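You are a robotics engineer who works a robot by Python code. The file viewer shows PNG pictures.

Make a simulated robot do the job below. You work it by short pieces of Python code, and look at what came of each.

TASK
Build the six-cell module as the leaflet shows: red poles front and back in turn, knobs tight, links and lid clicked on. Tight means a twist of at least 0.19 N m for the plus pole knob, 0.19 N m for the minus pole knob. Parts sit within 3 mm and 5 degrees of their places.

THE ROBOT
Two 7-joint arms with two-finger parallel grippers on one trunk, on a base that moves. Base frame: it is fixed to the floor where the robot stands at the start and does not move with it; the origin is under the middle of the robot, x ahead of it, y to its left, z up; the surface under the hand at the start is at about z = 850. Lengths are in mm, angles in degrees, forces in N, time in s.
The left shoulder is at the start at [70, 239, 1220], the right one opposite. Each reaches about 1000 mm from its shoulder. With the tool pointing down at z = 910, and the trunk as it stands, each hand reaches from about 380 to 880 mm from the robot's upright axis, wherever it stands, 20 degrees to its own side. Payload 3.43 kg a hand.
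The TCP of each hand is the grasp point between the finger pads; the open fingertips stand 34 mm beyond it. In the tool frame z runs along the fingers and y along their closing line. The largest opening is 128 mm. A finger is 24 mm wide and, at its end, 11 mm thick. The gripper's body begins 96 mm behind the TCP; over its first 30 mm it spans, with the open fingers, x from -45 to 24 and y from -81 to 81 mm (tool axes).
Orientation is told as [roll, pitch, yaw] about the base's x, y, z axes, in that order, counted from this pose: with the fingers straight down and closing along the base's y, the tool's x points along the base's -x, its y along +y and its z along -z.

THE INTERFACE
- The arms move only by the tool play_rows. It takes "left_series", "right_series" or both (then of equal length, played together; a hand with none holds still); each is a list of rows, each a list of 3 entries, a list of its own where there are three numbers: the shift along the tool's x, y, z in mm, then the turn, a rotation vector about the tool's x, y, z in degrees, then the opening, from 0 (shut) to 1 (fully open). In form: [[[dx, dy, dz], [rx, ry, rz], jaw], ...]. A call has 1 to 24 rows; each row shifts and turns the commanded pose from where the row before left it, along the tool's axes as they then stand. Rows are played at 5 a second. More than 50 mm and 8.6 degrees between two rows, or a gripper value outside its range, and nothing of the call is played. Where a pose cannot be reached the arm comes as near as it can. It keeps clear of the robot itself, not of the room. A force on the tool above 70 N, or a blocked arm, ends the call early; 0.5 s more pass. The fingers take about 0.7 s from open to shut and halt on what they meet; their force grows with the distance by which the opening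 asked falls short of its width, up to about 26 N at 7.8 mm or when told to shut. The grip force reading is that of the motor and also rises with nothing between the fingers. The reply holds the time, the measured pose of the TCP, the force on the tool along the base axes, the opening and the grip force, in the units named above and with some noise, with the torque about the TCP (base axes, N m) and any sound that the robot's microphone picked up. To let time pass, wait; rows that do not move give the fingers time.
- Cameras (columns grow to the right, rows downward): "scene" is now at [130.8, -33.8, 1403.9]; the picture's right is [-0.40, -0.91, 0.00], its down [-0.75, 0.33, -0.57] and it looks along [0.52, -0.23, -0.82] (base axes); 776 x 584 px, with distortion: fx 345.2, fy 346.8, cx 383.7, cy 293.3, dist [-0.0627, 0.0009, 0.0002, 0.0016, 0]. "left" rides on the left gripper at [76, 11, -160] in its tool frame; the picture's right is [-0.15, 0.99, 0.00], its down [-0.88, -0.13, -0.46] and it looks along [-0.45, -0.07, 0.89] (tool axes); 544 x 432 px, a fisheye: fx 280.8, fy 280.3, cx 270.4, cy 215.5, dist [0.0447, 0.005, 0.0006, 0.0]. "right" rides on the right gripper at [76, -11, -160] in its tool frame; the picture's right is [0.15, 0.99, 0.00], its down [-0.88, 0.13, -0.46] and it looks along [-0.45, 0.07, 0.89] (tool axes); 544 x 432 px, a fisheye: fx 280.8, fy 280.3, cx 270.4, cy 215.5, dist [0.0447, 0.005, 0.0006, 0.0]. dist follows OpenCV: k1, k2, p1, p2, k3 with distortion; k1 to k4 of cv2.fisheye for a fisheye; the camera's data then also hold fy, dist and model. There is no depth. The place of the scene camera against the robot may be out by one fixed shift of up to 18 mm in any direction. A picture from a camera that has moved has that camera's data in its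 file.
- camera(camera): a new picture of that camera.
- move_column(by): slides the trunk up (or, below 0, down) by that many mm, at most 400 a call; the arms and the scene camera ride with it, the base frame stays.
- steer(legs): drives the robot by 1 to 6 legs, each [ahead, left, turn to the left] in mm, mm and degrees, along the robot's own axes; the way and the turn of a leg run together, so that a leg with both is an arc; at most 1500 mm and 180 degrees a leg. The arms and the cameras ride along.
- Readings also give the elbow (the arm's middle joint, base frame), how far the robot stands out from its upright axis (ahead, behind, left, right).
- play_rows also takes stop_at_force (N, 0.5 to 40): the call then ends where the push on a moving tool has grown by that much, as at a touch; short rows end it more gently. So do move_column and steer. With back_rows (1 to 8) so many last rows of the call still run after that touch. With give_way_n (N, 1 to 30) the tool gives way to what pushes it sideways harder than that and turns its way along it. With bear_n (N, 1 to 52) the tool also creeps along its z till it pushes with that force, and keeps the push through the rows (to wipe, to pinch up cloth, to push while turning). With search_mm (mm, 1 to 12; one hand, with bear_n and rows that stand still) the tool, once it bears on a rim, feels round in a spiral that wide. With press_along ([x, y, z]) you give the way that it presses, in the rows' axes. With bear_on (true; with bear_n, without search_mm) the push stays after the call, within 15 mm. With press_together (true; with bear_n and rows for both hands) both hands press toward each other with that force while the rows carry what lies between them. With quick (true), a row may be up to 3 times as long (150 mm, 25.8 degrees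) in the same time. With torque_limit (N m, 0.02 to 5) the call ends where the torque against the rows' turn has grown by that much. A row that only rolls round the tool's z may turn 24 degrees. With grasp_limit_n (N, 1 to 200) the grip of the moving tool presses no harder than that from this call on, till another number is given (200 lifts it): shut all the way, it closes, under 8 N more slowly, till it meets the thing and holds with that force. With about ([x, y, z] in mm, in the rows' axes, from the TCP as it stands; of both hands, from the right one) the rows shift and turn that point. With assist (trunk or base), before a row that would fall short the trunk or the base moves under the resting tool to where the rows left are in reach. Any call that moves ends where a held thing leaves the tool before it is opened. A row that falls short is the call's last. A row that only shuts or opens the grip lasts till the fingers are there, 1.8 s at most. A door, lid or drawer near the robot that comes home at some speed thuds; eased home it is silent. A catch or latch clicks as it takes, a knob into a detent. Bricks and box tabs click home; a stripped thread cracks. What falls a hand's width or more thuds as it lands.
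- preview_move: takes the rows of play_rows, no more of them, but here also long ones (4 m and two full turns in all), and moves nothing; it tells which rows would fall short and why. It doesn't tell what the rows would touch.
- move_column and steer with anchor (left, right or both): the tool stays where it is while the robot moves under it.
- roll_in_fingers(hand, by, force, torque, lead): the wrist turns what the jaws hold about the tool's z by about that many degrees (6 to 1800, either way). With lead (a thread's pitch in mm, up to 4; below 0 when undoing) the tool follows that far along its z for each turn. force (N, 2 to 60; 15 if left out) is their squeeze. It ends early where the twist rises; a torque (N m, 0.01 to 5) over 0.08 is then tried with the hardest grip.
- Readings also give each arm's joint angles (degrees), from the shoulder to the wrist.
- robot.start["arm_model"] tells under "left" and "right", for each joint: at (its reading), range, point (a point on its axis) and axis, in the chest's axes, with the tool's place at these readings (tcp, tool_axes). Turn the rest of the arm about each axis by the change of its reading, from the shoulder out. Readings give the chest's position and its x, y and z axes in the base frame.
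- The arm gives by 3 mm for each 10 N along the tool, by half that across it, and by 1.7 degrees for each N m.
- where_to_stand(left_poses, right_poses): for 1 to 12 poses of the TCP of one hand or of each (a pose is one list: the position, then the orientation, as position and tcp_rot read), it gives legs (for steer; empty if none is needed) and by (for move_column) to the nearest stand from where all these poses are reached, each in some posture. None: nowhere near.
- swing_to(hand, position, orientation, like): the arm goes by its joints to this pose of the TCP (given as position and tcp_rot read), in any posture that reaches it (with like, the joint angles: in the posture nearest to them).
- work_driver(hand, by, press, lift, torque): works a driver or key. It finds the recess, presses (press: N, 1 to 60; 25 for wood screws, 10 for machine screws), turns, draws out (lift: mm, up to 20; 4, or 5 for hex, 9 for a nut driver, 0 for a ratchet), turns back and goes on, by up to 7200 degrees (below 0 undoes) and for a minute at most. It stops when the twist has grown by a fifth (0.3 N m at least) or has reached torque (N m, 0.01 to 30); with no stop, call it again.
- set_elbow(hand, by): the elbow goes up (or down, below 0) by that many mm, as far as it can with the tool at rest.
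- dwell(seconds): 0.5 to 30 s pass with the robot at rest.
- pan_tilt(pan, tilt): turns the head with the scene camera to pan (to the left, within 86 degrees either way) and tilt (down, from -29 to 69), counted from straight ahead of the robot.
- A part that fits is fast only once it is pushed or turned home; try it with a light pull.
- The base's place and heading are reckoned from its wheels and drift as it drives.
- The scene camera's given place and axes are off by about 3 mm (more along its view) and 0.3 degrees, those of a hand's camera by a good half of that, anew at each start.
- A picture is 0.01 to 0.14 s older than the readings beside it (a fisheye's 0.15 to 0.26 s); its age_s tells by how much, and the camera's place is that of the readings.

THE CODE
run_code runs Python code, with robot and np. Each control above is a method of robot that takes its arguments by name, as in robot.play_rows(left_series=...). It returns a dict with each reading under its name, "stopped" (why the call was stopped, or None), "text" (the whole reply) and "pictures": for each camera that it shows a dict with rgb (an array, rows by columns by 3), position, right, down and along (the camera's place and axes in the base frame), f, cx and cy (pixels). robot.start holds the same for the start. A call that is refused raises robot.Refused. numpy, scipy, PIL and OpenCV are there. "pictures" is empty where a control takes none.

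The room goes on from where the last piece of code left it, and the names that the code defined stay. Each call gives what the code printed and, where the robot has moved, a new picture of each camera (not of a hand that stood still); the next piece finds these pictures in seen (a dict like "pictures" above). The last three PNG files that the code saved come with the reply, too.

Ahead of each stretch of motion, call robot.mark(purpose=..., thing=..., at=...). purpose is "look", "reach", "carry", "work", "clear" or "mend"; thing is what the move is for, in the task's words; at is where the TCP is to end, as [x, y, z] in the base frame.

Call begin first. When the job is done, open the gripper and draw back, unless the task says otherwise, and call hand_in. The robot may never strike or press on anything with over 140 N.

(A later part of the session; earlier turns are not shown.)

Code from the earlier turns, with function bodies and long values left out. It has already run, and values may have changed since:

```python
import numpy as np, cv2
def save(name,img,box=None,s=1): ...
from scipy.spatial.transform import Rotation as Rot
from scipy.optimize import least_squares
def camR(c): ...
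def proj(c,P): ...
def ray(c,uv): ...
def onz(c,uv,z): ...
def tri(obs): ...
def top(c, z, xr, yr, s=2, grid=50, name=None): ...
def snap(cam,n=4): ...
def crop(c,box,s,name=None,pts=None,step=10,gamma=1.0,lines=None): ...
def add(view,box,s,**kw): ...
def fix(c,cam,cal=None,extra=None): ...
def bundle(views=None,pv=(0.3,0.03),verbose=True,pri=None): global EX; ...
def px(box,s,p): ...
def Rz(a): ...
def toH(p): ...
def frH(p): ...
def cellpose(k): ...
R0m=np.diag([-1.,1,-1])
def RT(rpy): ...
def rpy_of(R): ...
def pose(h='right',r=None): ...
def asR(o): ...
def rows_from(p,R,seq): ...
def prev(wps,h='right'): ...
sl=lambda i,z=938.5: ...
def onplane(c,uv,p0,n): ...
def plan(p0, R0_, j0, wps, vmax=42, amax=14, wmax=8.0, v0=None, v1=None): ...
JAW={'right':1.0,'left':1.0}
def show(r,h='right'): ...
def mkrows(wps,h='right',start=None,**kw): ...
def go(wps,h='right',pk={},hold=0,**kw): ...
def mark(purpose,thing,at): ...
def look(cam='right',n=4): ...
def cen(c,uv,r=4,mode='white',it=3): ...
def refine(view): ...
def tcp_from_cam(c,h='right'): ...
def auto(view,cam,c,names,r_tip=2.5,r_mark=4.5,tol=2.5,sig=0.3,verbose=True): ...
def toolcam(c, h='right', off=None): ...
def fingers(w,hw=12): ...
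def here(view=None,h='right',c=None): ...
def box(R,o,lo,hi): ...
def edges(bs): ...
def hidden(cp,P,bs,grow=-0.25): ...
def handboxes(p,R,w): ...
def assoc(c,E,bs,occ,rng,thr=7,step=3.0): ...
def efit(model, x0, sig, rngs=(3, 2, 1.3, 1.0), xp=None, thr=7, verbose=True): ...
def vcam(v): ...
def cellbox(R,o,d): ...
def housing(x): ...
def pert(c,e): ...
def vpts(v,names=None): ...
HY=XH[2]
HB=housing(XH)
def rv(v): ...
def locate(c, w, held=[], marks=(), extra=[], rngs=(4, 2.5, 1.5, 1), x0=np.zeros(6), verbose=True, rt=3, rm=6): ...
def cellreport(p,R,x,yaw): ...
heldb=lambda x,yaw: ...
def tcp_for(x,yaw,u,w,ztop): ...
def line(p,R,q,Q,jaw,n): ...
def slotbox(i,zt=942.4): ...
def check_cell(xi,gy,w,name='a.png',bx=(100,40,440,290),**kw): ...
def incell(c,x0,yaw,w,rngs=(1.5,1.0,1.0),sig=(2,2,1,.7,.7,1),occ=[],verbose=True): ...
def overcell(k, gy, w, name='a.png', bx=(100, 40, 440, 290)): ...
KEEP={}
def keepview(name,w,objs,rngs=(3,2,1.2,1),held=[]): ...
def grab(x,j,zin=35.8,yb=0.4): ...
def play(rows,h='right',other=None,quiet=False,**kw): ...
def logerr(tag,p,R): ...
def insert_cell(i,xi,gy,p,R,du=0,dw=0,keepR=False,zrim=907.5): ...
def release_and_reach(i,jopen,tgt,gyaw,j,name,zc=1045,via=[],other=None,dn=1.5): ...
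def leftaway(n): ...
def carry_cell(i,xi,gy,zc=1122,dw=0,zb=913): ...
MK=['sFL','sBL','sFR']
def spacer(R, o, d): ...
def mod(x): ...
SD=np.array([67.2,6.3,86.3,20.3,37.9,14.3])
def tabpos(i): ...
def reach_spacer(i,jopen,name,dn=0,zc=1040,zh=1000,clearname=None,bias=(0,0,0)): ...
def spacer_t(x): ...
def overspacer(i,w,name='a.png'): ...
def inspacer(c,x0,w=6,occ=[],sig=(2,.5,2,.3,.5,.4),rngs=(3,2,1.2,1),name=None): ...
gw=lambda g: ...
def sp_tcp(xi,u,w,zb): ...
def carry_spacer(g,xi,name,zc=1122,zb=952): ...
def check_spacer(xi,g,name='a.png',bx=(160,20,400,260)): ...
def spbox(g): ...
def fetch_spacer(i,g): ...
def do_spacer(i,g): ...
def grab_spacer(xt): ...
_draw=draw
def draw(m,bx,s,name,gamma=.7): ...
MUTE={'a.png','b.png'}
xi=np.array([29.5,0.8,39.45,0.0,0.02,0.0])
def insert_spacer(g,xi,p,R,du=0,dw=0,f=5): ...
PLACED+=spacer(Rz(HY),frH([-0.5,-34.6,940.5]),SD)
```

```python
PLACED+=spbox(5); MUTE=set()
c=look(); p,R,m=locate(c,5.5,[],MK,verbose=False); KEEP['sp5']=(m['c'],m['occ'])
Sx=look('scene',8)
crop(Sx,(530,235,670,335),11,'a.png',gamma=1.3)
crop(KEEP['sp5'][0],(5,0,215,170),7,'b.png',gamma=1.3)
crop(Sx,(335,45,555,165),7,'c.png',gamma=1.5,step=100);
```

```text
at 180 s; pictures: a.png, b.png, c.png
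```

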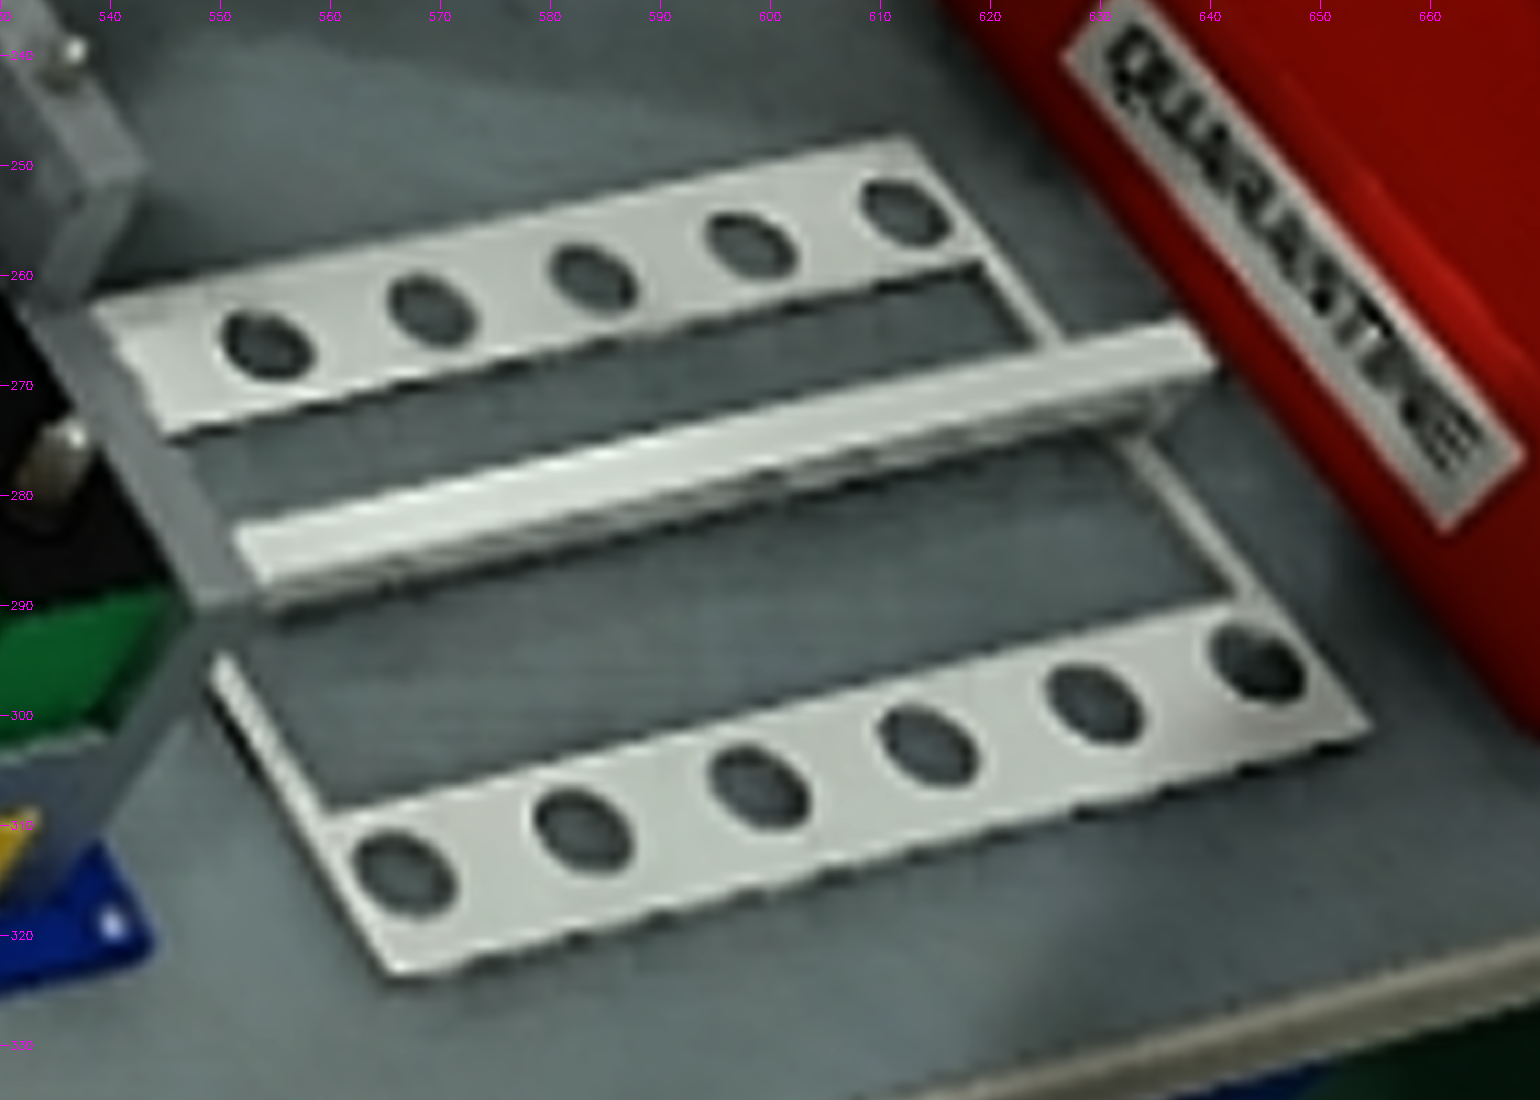

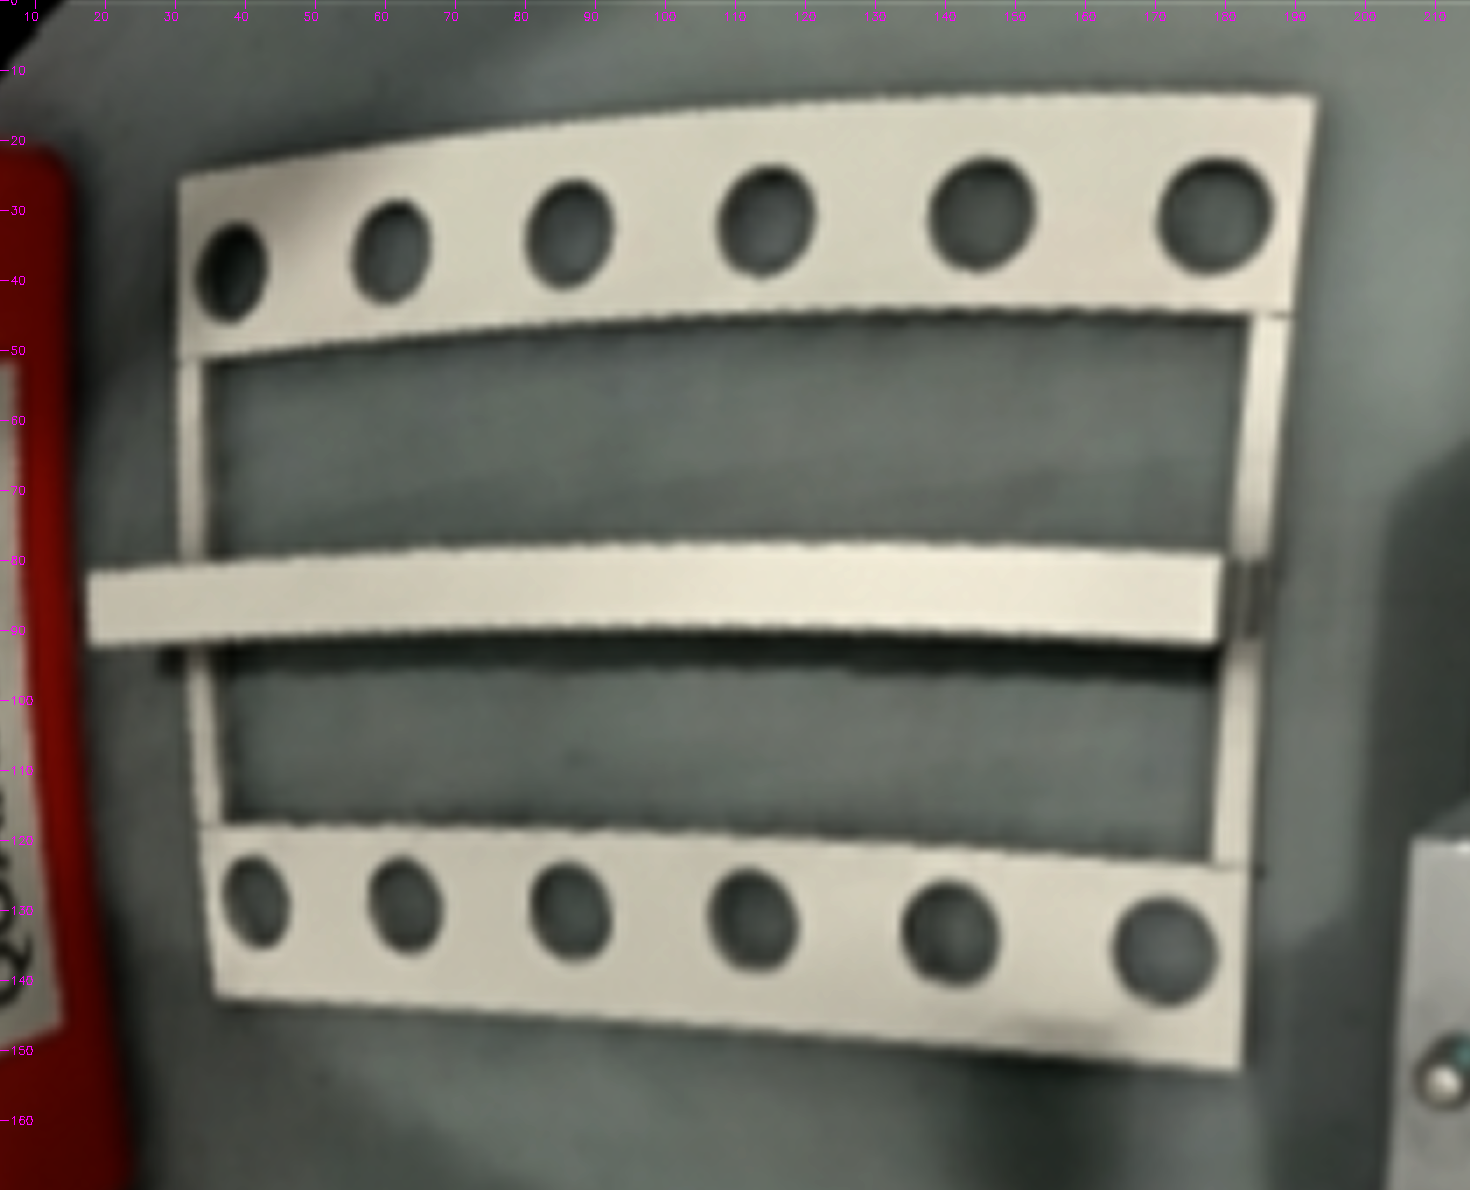

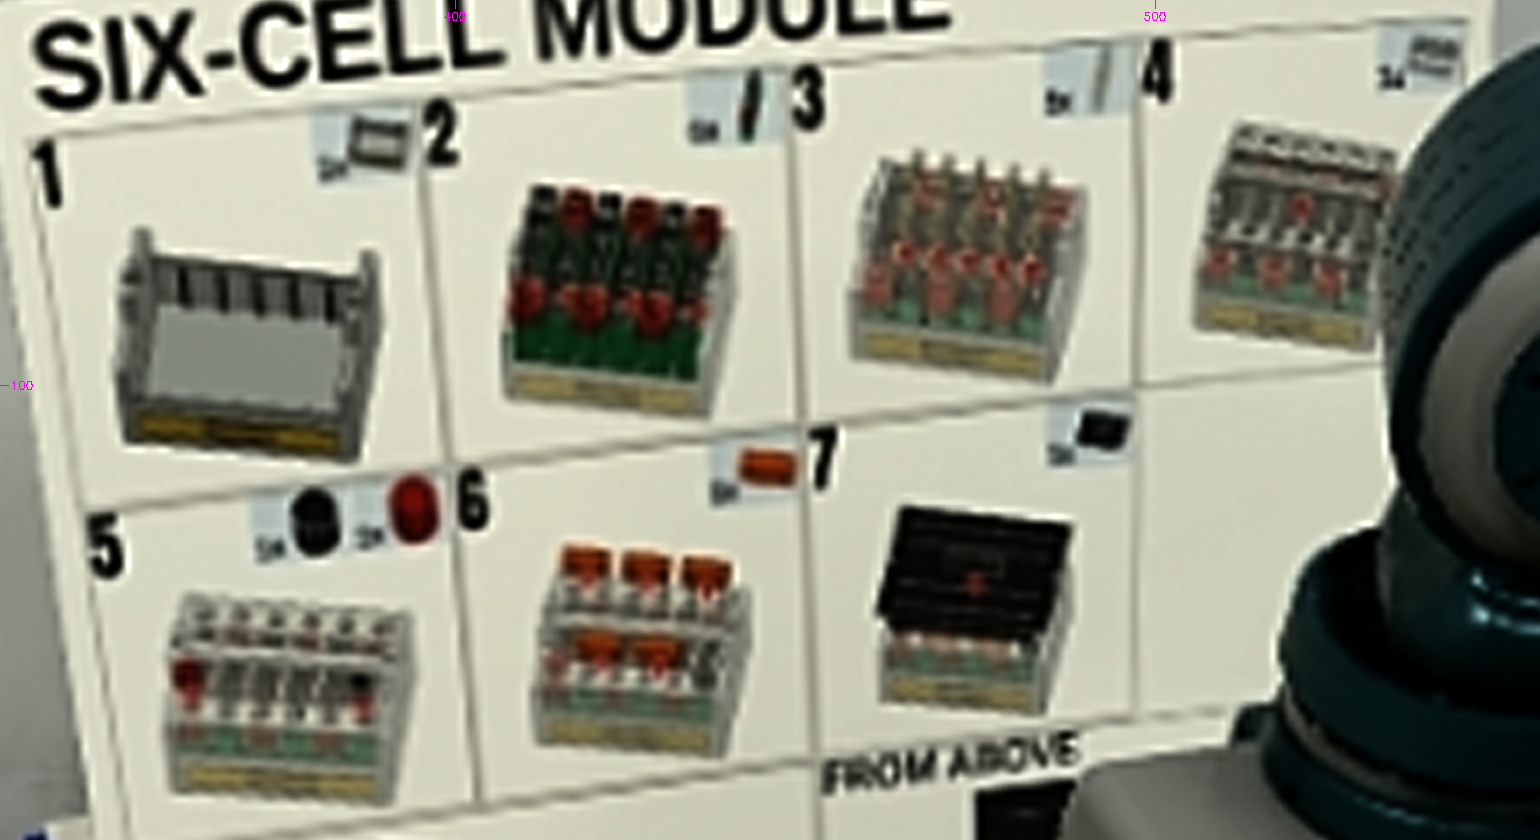

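```python
cK=KEEP['sp5'][0]; Sf=fix(Sx,'scene')
pr={'hFL':((405,873),(1214,215)),'hFR':((1257,662),(232,272)),'hBR':((905,213),(256,902)),'hB2':((267,346),(951,932)),'barR f':((1219,362),(88,572)),'barR b':((1180,318),(90,647)),'barL f':((265,583),(1222,553)),'barL b':((232,528),(1218,645)),'cFL':((393,975),(1318,96)),'cFR':((1372,727),(180,180)),'cBR':((905,135),(215,997)),'iFL':((328,820),(1254,316))}
T={}
for k,(a,b) in pr.items(): T[k],e=tri([(Sf,px((530,235),11,a)),(cK,px((5,0),7,b))]); print(k,T[k].round(1),e)
fc=(T['hFL']+T['hBR'])/2; d=T['hFL']-T['hFR']; fy=np.degrees(np.arctan2(d[1],d[0]))-90; print(fc,fy)
for k in T: print(k,((T[k]-fc)@Rz(fy)).round(1))
def frame(R,o,d):
    # o: middle of the strips' top; d: u inner, u outer, half length, end bar width, handle half width, handle top, handle thickness
    ui,uo,L,eb,hw,ht,hh=d; bs=[box(R,o,(-hw,-L,ht-hh),(hw,L,ht))]
    for s in (-1,1): bs+=[box(R,o,(s*ui,-L,-2),(s*uo,L,0)),box(R,o,(-ui,s*(L-eb),-2),(ui,s*L,0)),box(R,o,(-hw,s*(L-eb),0),(hw,s*L,ht-hh))]
    return bs
def topedges(bs,R):
    E=[]
    for b in bs:
        e=edges([b]); z=(e-b[1])@R[:,2]; E.append(e[z.min(1)>0])
    return np.concatenate(E)
HOLES=np.array([[s*55,126-36*i,0] for s in (-1,1) for i in range(1,7)],float)
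```

```text
hFL [ 298.7 -484.   851.2] [array([0., 0.]), array([0.1, 0. ])]
hFR [ 267.5 -661.   851.5] [array([-0.,  0.]), array([-0., -0.])]
hBR [ 376.1 -681.5  850. ] [array([ 0.2, -0.1]), array([0.2, 0. ])]
hB2 [ 400.9 -538.6  850.7] [array([0.2, 0. ]), array([0.2, 0.2])]
barR f [ 313.6 -680.6  875.7] [array([ 0.1, -0. ]), array([ 0.1, -0. ])]
barR b [ 325.5 -686.2  872.6] [array([ 0.2, -0.1]), array([ 0.4, -0. ])]
barL f [ 348.3 -479.8  875.9] [array([-0.5, -0.1]), array([-0.7, -0.7])]
barL b [ 360.3 -481.8  876. ] [array([-0.7, -0.2]), array([-1., -1.])]
cFL [ 283.5 -467.6  852.2] [array([-0., -0.]), array([-0., -0.])]
cFR [ 248.1 -671.1  851.1] [array([ 0.2, -0.1]), array([0.2, 0. ])]
cBR [ 391.7 -697.7  849.8] [array([ 0.3, -0.1]), array([0.5, 0. ])]
iFL [ 313.7 -480.1  849. ] [array([-0.2, -0. ]), array([-0.2, -0.2])]
[ 337.38831122 -582.73074538  850.56537464] -9.986668846366584
hFL [-55.2  90.5   0.6]
hFR [-55.2 -89.2   0.9]
hBR [ 55.2 -90.5  -0.6]
hB2 [54.9 54.4  0.2]
barR f [  -6.5 -100.5   25.2]
barR b [   6.2 -104.    22. ]
barL f [ -7.1 103.2  25.3]
barL b [  5.1 103.3  25.4]
cFL [-73.  104.    1.6]
cFR [ -72.6 -102.5    0.5]
cBR [  73.4 -103.8   -0.8]
iFL [-41.1  97.   -1.6]
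at 180 s; pictures: none, as the robot has not moved
```

```python
def holepts(c,P,occ,bs=[]):
    out=[];U=[]
    cp=np.array(c['position'])
    for i,q in enumerate(P):
        ring=q+9.5*np.c_[np.cos(np.arange(8)*np.pi/4),np.sin(np.arange(8)*np.pi/4),np.zeros(8)]+[0,0,.3]
        if hidden(cp,ring,occ+bs,0).any(): continue
        u=proj(c,ring); 
        if u.min()<3 or u[:,0].max()>c['rgb'].shape[1]-4 or u[:,1].max()>c['rgb'].shape[0]-4: continue
        out.append(i); U.append(cen(c,proj(c,q),np.linalg.norm(u-u.mean(0),axis=1).max()*1.1,'dark'))
    return out,np.array(U).reshape(-1,2)
vs=[(Sf,HB+PLACED),(vcam('R0'),HB),KEEP['sp5'],KEEP['hover5'],KEEP['in5'],KEEP['overF']]
vs=[(c_,o_+HB+PLACED) for c_,o_ in vs]
x0=np.r_[fc[0],fc[1],851.5,fy,41.5,73,103.3,6,6.5,24,8]
hp=[holepts(c_,HOLES@Rz(fy).T+x0[:3],o_) for c_,o_ in vs]; print([len(h[0]) for h in hp])
def mod(x):
    bs=frame(Rz(x[3]),x[:3],x[4:11]); P=HOLES@Rz(x[3]).T+x[:3]
    return [dict(c=pert(c_,x[11+6*j:17+6*j]),bs=bs,occ=o_,E=topedges(bs,Rz(x[3])),pts=(P[hp[j][0]],hp[j][1],0.4)) for j,(c_,o_) in enumerate(vs)]
xF=efit(mod,np.r_[x0,np.zeros(6*len(vs))],[2,2,2,1,2,2,2,1,1,3,.1]+[1,1,1,.1,.1,.1]+[.3,.3,.3,.05,.05,.05]*(len(vs)-1),rngs=(2.5,1.5,1,1))
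M=mod(xF); draw(M[2],(5,0,215,170),6,'a.png'); draw(M[0],(530,235,670,335),8,'b.png');
```

```text
[11, 12, 12, 12, 12, 6]
n 1862 mad px 0.08 x [ 337.34 -581.74  851.16  -10.02   40.99   73.01  102.87    5.95    6.22   22.96    8.      0.05    0.01    0.19   -0.02    0.     -0.01    0.02   -0.12
    0.14    0.     -0.03   -0.05    0.13   -0.2     0.23   -0.     -0.04   -0.02   -0.05   -0.04    0.02   -0.01   -0.      0.01   -0.02    0.08   -0.14
   -0.02    0.02    0.02   -0.08    0.29   -0.28   -0.01    0.07    0.06] sd [0.2  0.27 0.35 0.03 0.05 0.08 0.11 0.09 0.04 0.23 0.1  0.76 0.76 0.84 0.07 0.06 0.07 0.26 0.27 0.27 0.03 0.03 0.04 0.21 0.23 0.23 0.04 0.04 0.03 0.23 0.24
 0.24 0.04 0.04 0.04 0.21 0.23 0.23 0.04 0.04 0.03 0.24 0.25 0.26 0.04 0.04 0.04]
at 180 s; pictures: a.png, b.png
```

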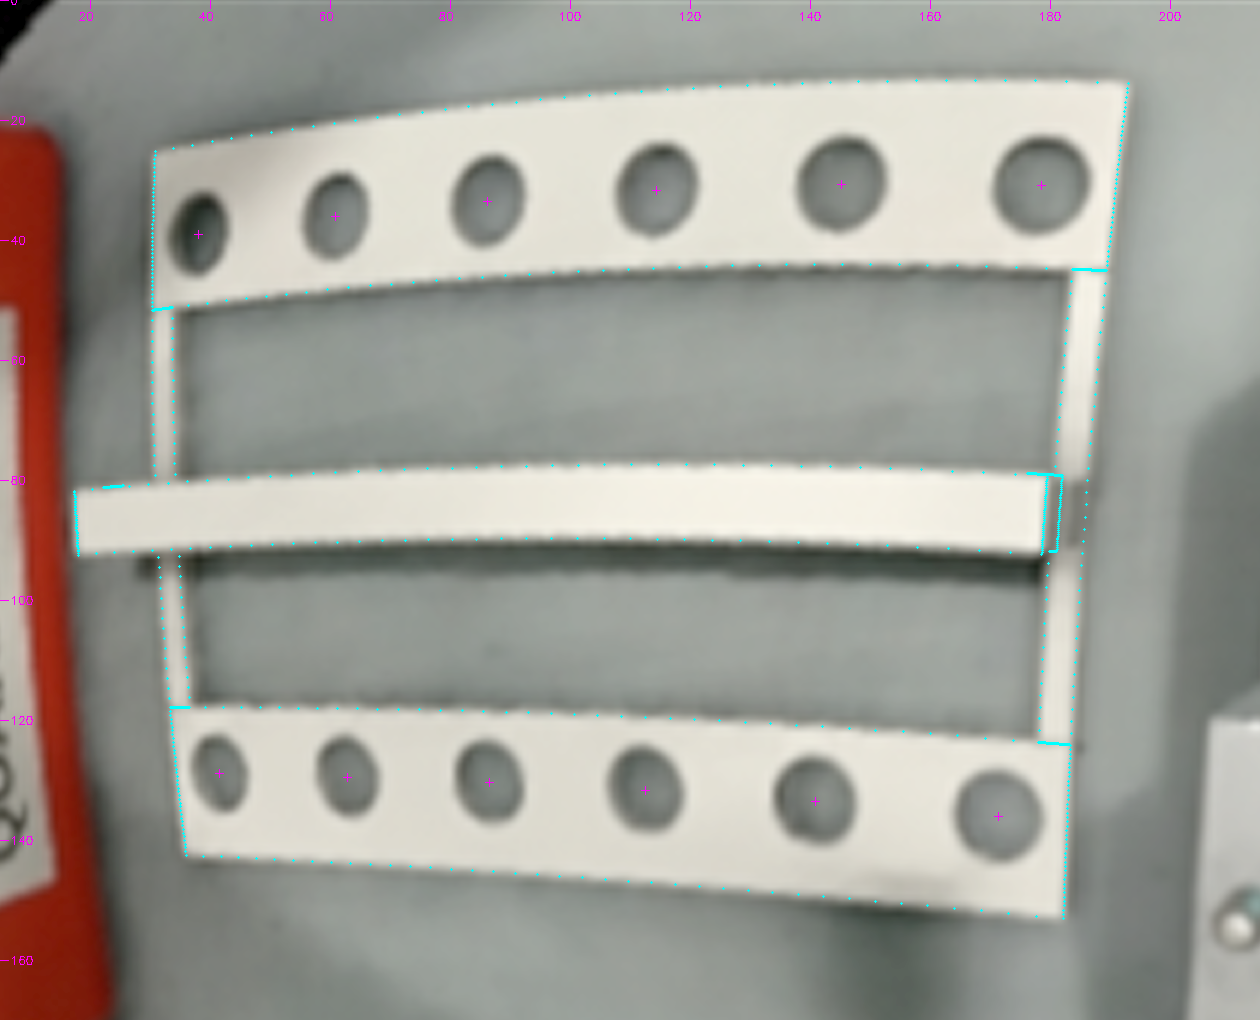

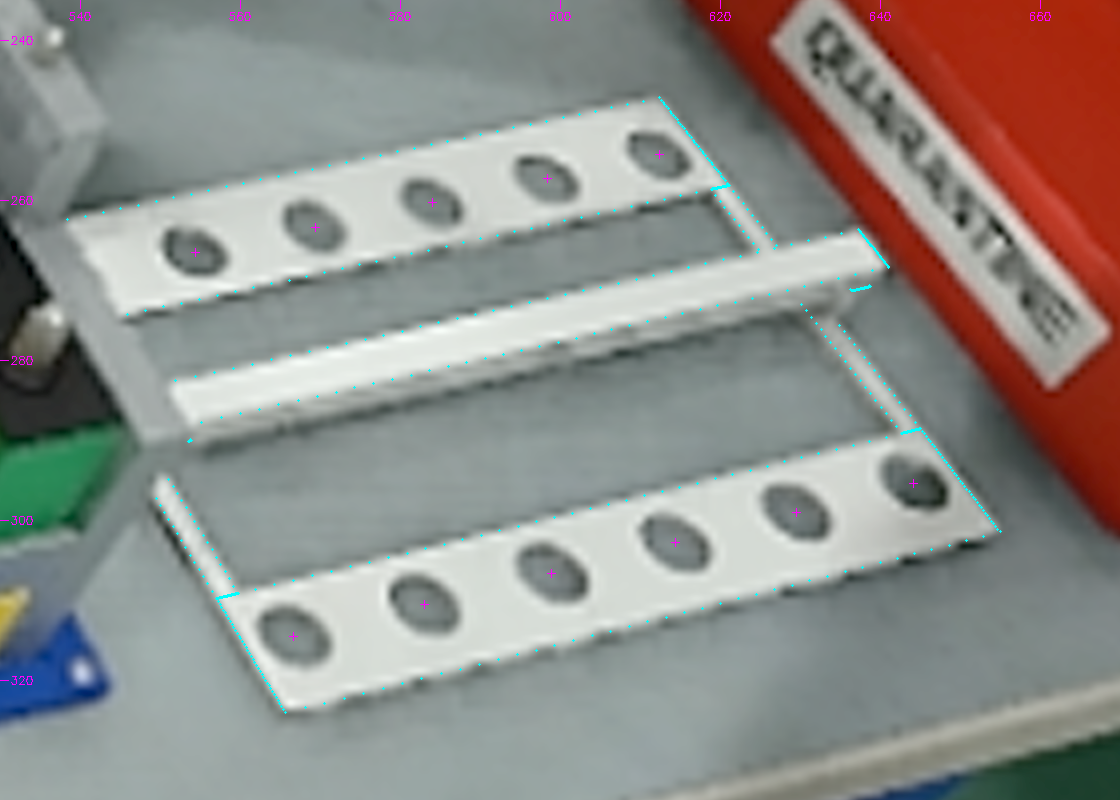

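```python
FD=np.array([41,73,102.9,6,6.1,23,10.]); FO=xF[:3].copy(); FY=xF[3]
p,R=here(); mark('clear','spacer 5',p+[0,0,50])
play([[[0,0,0.8],[0,0,0],0.0],[[0,0,0],[0,0,0],0.1]],quiet=True)
mark('reach','hole frame',(FO[0],FO[1],900))
p,R=here()
r=play(mkrows([([p[0],p[1],1035],R,0.1,20),([FO[0],FO[1]+25,1035],FY-80,0.22,35),([FO[0],FO[1],925],FY-90,0.22)],start=(p,R)))
FB=R0m@Rz(90)
def frame_t(x): return frame(rv(x[3:6])@FB,x[:3],FD)
def inframe(c,x0,w,sig=(3,3,2,.3,.3,1),occ=[],rngs=(3,2,1.2,1),name=None,holes=True):
    ct=toolcam(c); hb=handboxes(np.zeros(3),np.eye(3),w)+occ; x0=np.array(x0,float)
    HP=lambda x:HOLES@(rv(x[3:6])@FB).T+x[:3]
    idx,uv=holepts(ct,HP(x0),hb) if holes else ([],np.zeros((0,2)))
    x1=least_squares(lambda x:np.r_[((proj(ct,HP(x)[idx])-uv)/.4).ravel(),(x-x0)/np.array(sig)],x0,loss='soft_l1').x if len(idx) else x0
    def m(x):
        bs=frame_t(x); return [dict(c=ct,bs=bs,occ=hb,E=topedges(bs,rv(x[3:6])@FB),pts=(HP(x)[idx],uv,0.4))]
    x=efit(m,x1,sig,rngs,xp=x0)
    if name: draw(m(x)[0],(110,20,440,290),4.2,name)
    return x
c=look(); p,R=tcp_from_cam(c)
Rc=R.T@Rz(FY); x0=np.r_[R.T@(FO-p),np.degrees(Rot.from_matrix(Rc@FB.T).as_rotvec())]; print(x0.round(2))
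xt=inframe(c,x0,r['right_width'],name='a.png')
```

```text
t 184.2 pos [337.5, -579.8, 925.1] rot [-0.3, 0.3, -100.3] F [-0.6, 0.0, 0.3] M [0.0, -0.03, 0.02] w 28.0 g 0.0 stop None
    right joints allow a turn about the tool's z of: [230.0, -110.0]
[-0.98 -0.7  72.93 -0.42 -0.33 -0.35]
n 416 mad px 0.1 x [-1.93  0.07 72.07 -0.45 -0.51 -0.28] sd [0.06 0.03 0.17 0.08 0.16 0.03]
at 184 s; pictures: scene, right, a.png
```

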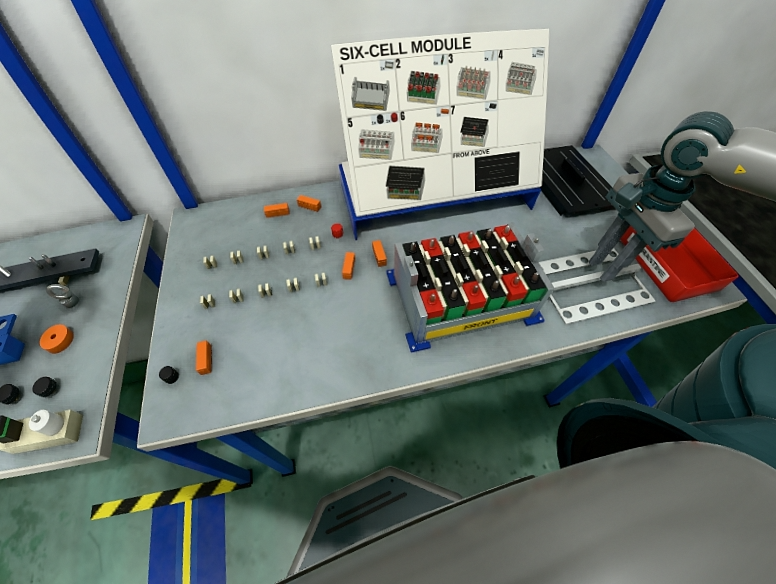

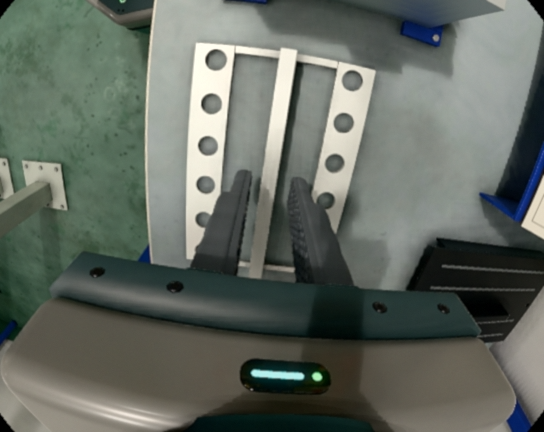

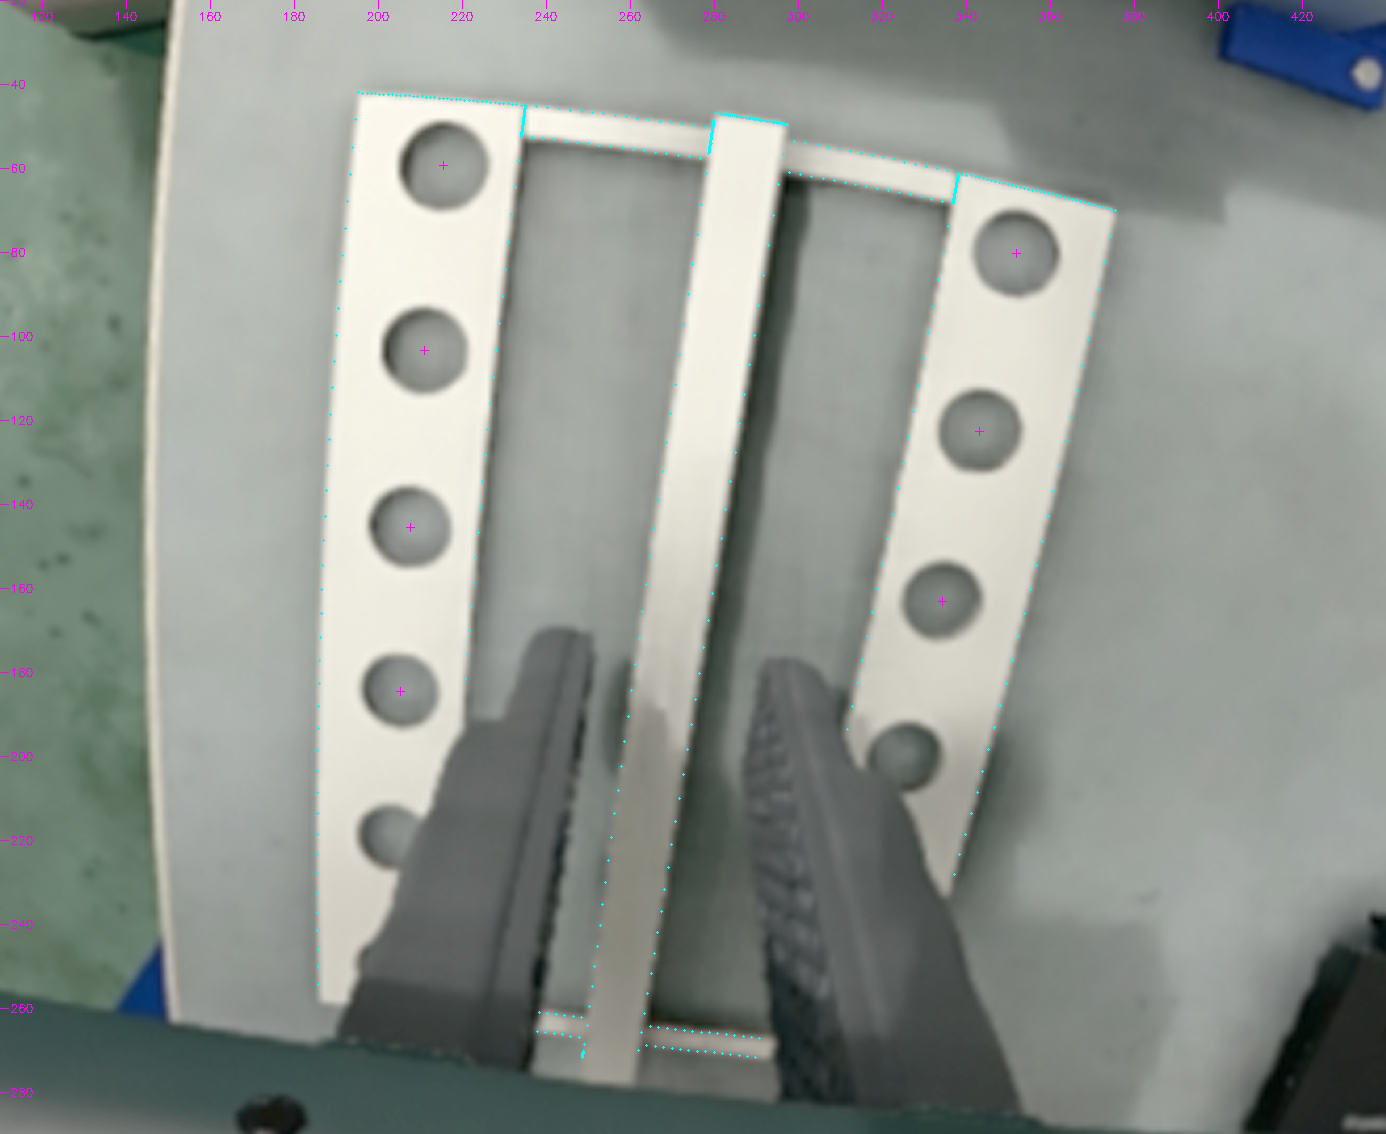

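```python
def grab2(d,rot,j,jend=0.0,**kw):
    d=np.array(d,float);rot=np.array(rot,float)
    rows=[[[d[0]*.6,d[1]*.6,d[2]*.3],(rot*.6).tolist(),(JAW['right']+j)/2],[[d[0]*.4,d[1]*.4,d[2]*.4],(rot*.4).tolist(),j],[[0,0,d[2]*.2],[0,0,0],j],[[0,0,d[2]*.1],[0,0,0],j],[[0,0,0],[0,0,0],jend]]
    return play(rows,**kw)
r=grab2([-1.2,-0.5,23.3],[-0.3,-0.3,-0.3],0.18)
c=look(); xi=inframe(c,[0,0.6,48.8,0,0,0],r['right_width'],name='a.png',sig=(3,3,2,.5,.5,1))
KEEP['atframe']=(fix(c,'right'),[])
```

```text
t 185.9 pos [335.5, -582.3, 901.6] rot [0.2, -0.4, -100.0] F [-1.4, 0.3, 0.1] M [-0.02, -0.04, -0.01] w 11.2 g 25.8 stop None
    right joints allow a turn about the tool's z of: [230.0, -110.0]
n 431 mad px 0.09 x [ 0.64  0.53 47.69 -0.02  0.2   0.08] sd [0.05 0.03 0.12 0.07 0.12 0.03]
at 186 s; pictures: scene, right, a.png
```

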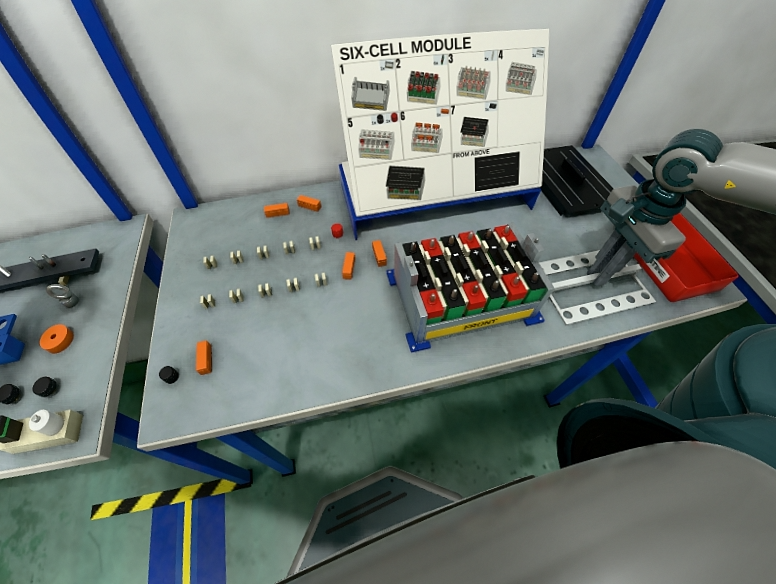

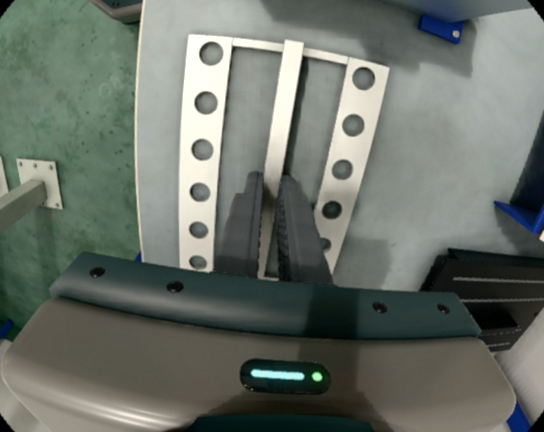

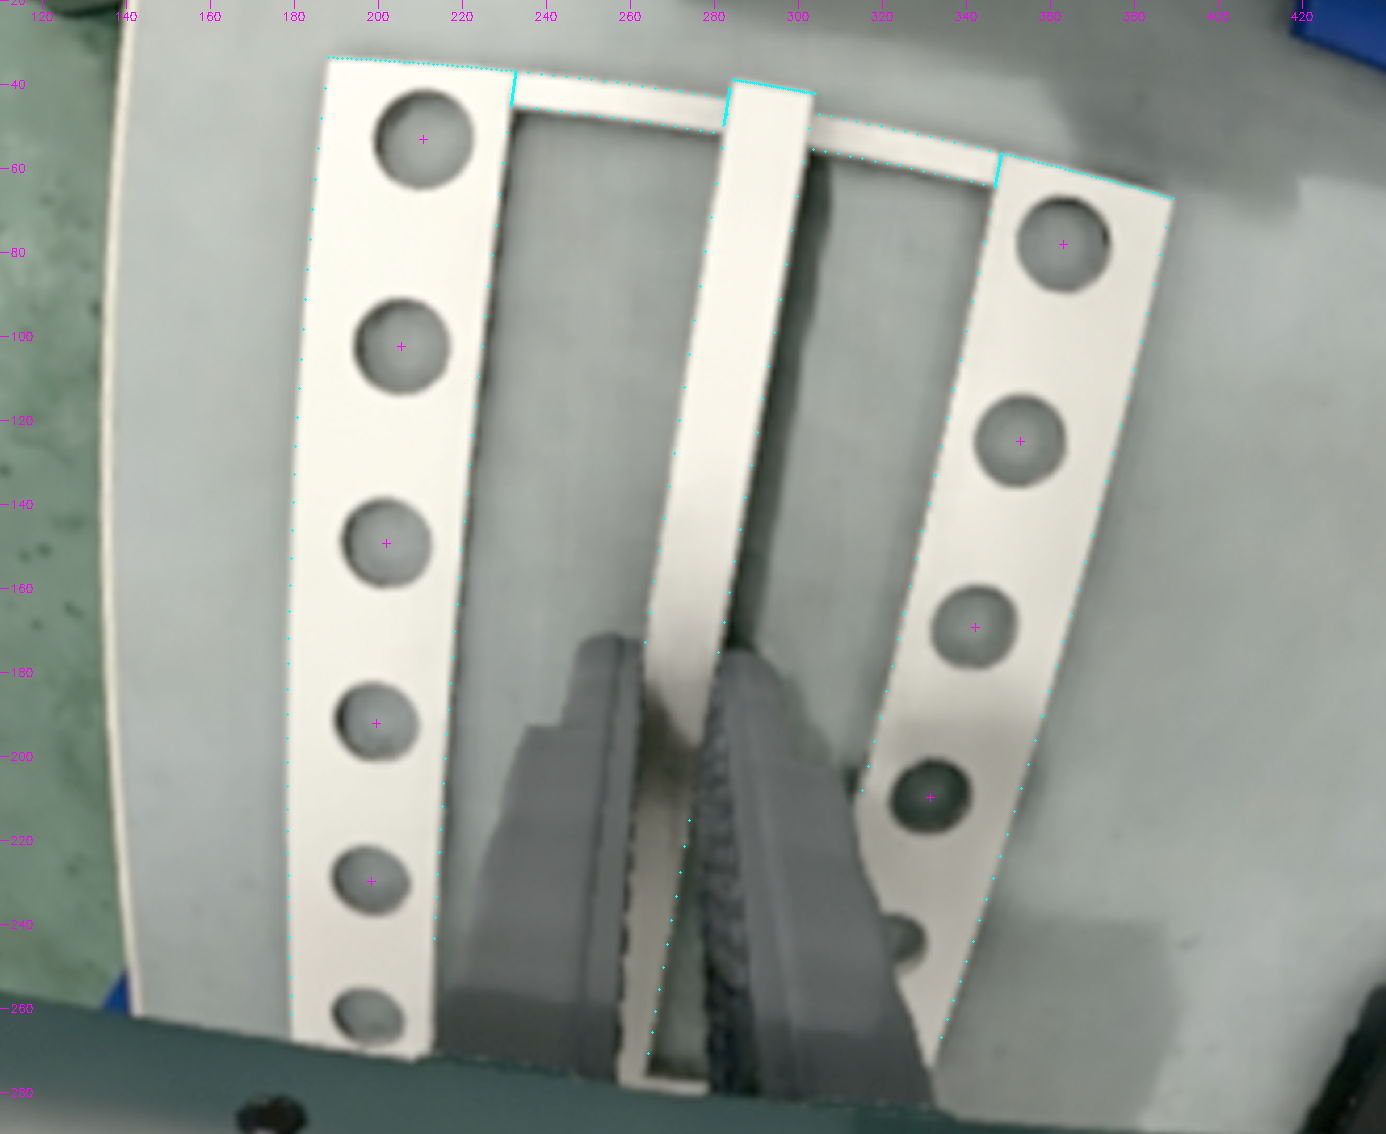

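```python
def fr_tcp(xi,u,w,z):
    Rt=Rz(HY)@(rv(xi[3:6])@FB).T; return frH([u,w,z])-Rt@xi[:3],Rt
p,R=here(); q,Q=fr_tcp(xi,0,1.0,982); mark('carry','hole frame',fr_tcp(xi,0,0,945.2)[0])
r=play(mkrows([([p[0],p[1],1052],R,0,30),([q[0],q[1],1052],Q,0,20),(q,Q,0)],start=(p,R),vmax=38,amax=9))
def check_frame(xi,name='a.png'):
    c=look(); p,R,m=locate(c,11.3,frame_t(xi),MK)
    x2=inframe(c,xi,11.3,occ=[(R.T@a,R.T@(b-p),h) for a,b,h in HB[:2]+HB[8:10]],sig=(1,.3,.5,.3,.4,.3),rngs=(1.5,1),holes=False)
    for x in (x2,xi):
        Rc=R@rv(x[3:6])@FB; o=p+R@x[:3]; print('frame',toH(o).round(2),'rpy',Rot.from_matrix(Rz(HY).T@Rc).as_euler('xyz',degrees=True).round(2))
    m=dict(m); m['bs']=m['bs']+[(R@a,p+R@b_,h) for a,b_,h in frame_t(x2)]; m['occ']=handboxes(p,R,11.3); draw(m,(130,10,430,290),4.5,name); return c,p,R,x2
c,p,R,x2=check_frame(xi)
```

```text
t 189.3 pos [418.7, -322.9, 1032.2] rot [0.2, -0.2, -100.3] F [-0.2, 0.5, -0.9] M [0.04, 0.04, 0.01] w 11.2 g 25.7 stop None
    right joints allow a turn about the tool's z of: [180.0, -160.0]
n 354 mad px 0.3 x [ 0.44  2.33 -3.55 -0.02 -0.02 -0.14] sd [0.46 0.33 0.23 0.07 0.1  0.07]
n 390 mad px 0.13 x [ 0.66  0.57 47.77 -0.06  0.11  0.04] sd [0.06 0.04 0.13 0.08 0.13 0.03]
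frame [  0.99   0.23 987.39] rpy [-0.12 -0.17 -0.24]
frame [  0.96   0.2  987.46] rpy [-0.03 -0.13 -0.28]
at 189 s; pictures: scene, right, a.png
```

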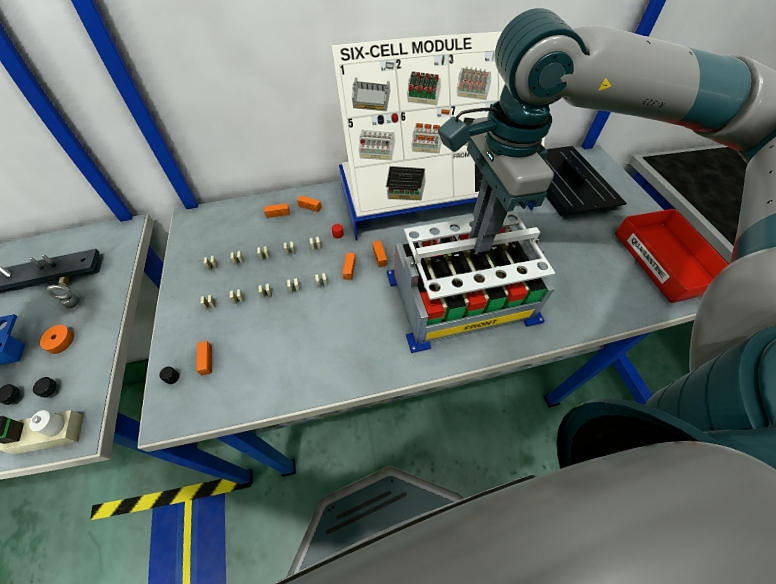

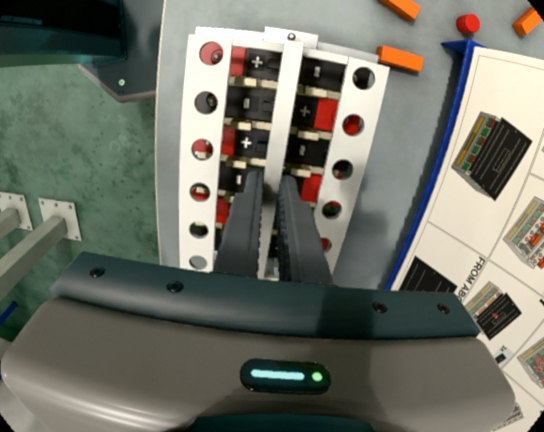

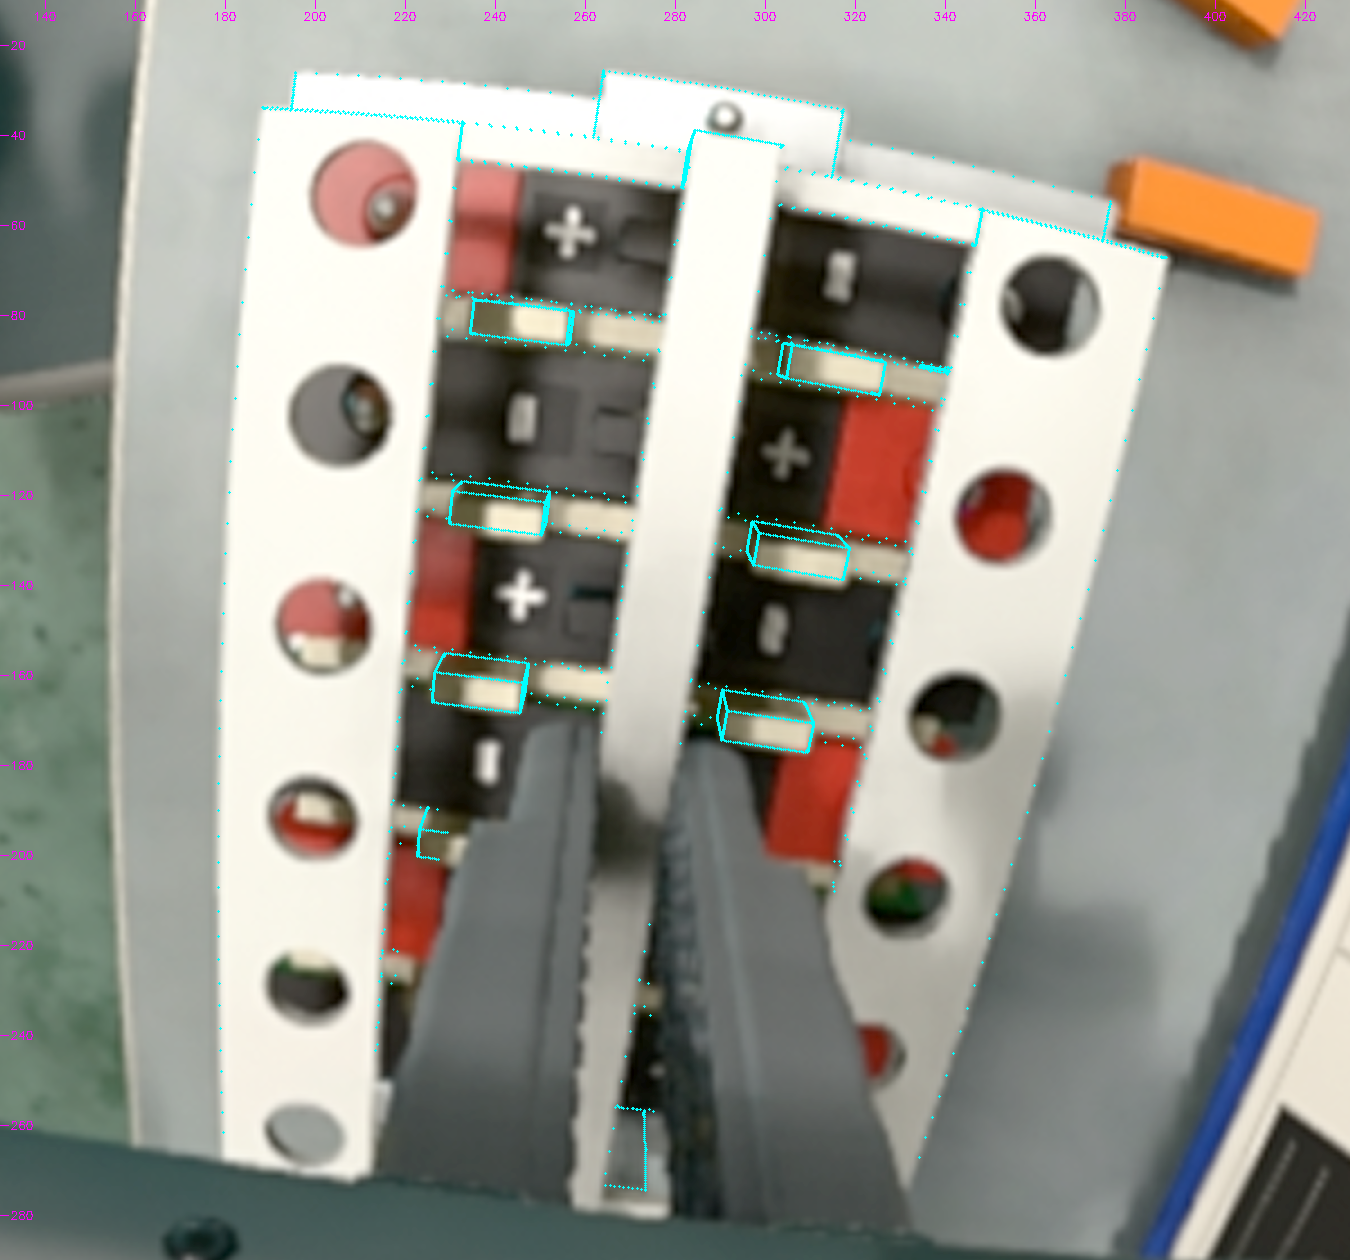

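```python
def scene_loc(occ,extra=[]):
    Sx=look('scene',6); Sf=fix(Sx,'scene')
    x=efit(lambda x:[dict(c=pert(Sf,x),bs=HB+PLACED+extra,occ=occ)],np.zeros(6),[.8,.8,.8,.08,.08,.08],(2,1.2,1)); return pert(Sf,x)
pc,Rc_=tcp_from_cam(c); print('camera-given',toH(pc+Rc_@xi[:3]).round(2))
held=[(R@a,p+R@b_,h) for a,b_,h in frame_t(xi)]
Sc=scene_loc(handboxes(p,R,11.3)+[(a,b_,h+1) for a,b_,h in held])
def mod(x):
    Rf=Rz(HY+x[3]); bs=frame(Rf,frH(x[:3]),FD); return [dict(c=Sc,bs=bs,occ=handboxes(p,R,11.3),E=topedges(bs,Rf))]
xx=efit(mod,[0.5,0,984,-.2],[2,2,3,.5],(2,1.2,1))
m=mod(xx)[0]; m['bs']=m['bs']+HB; m.pop('E'); draw(m,(390,200,570,340),8,'a.png');
```

```text
camera-given [  0.34   0.47 983.27]
n 451 mad px 0.2 x [-0.26 -0.17 -0.31 -0.04 -0.04 -0.04] sd [0.51 0.56 0.51 0.05 0.05 0.05]
n 213 mad px 0.19 x [ -0.73   1.72 984.68  -0.29] sd [0.46 0.33 0.59 0.1 ]
at 189 s; pictures: a.png
```

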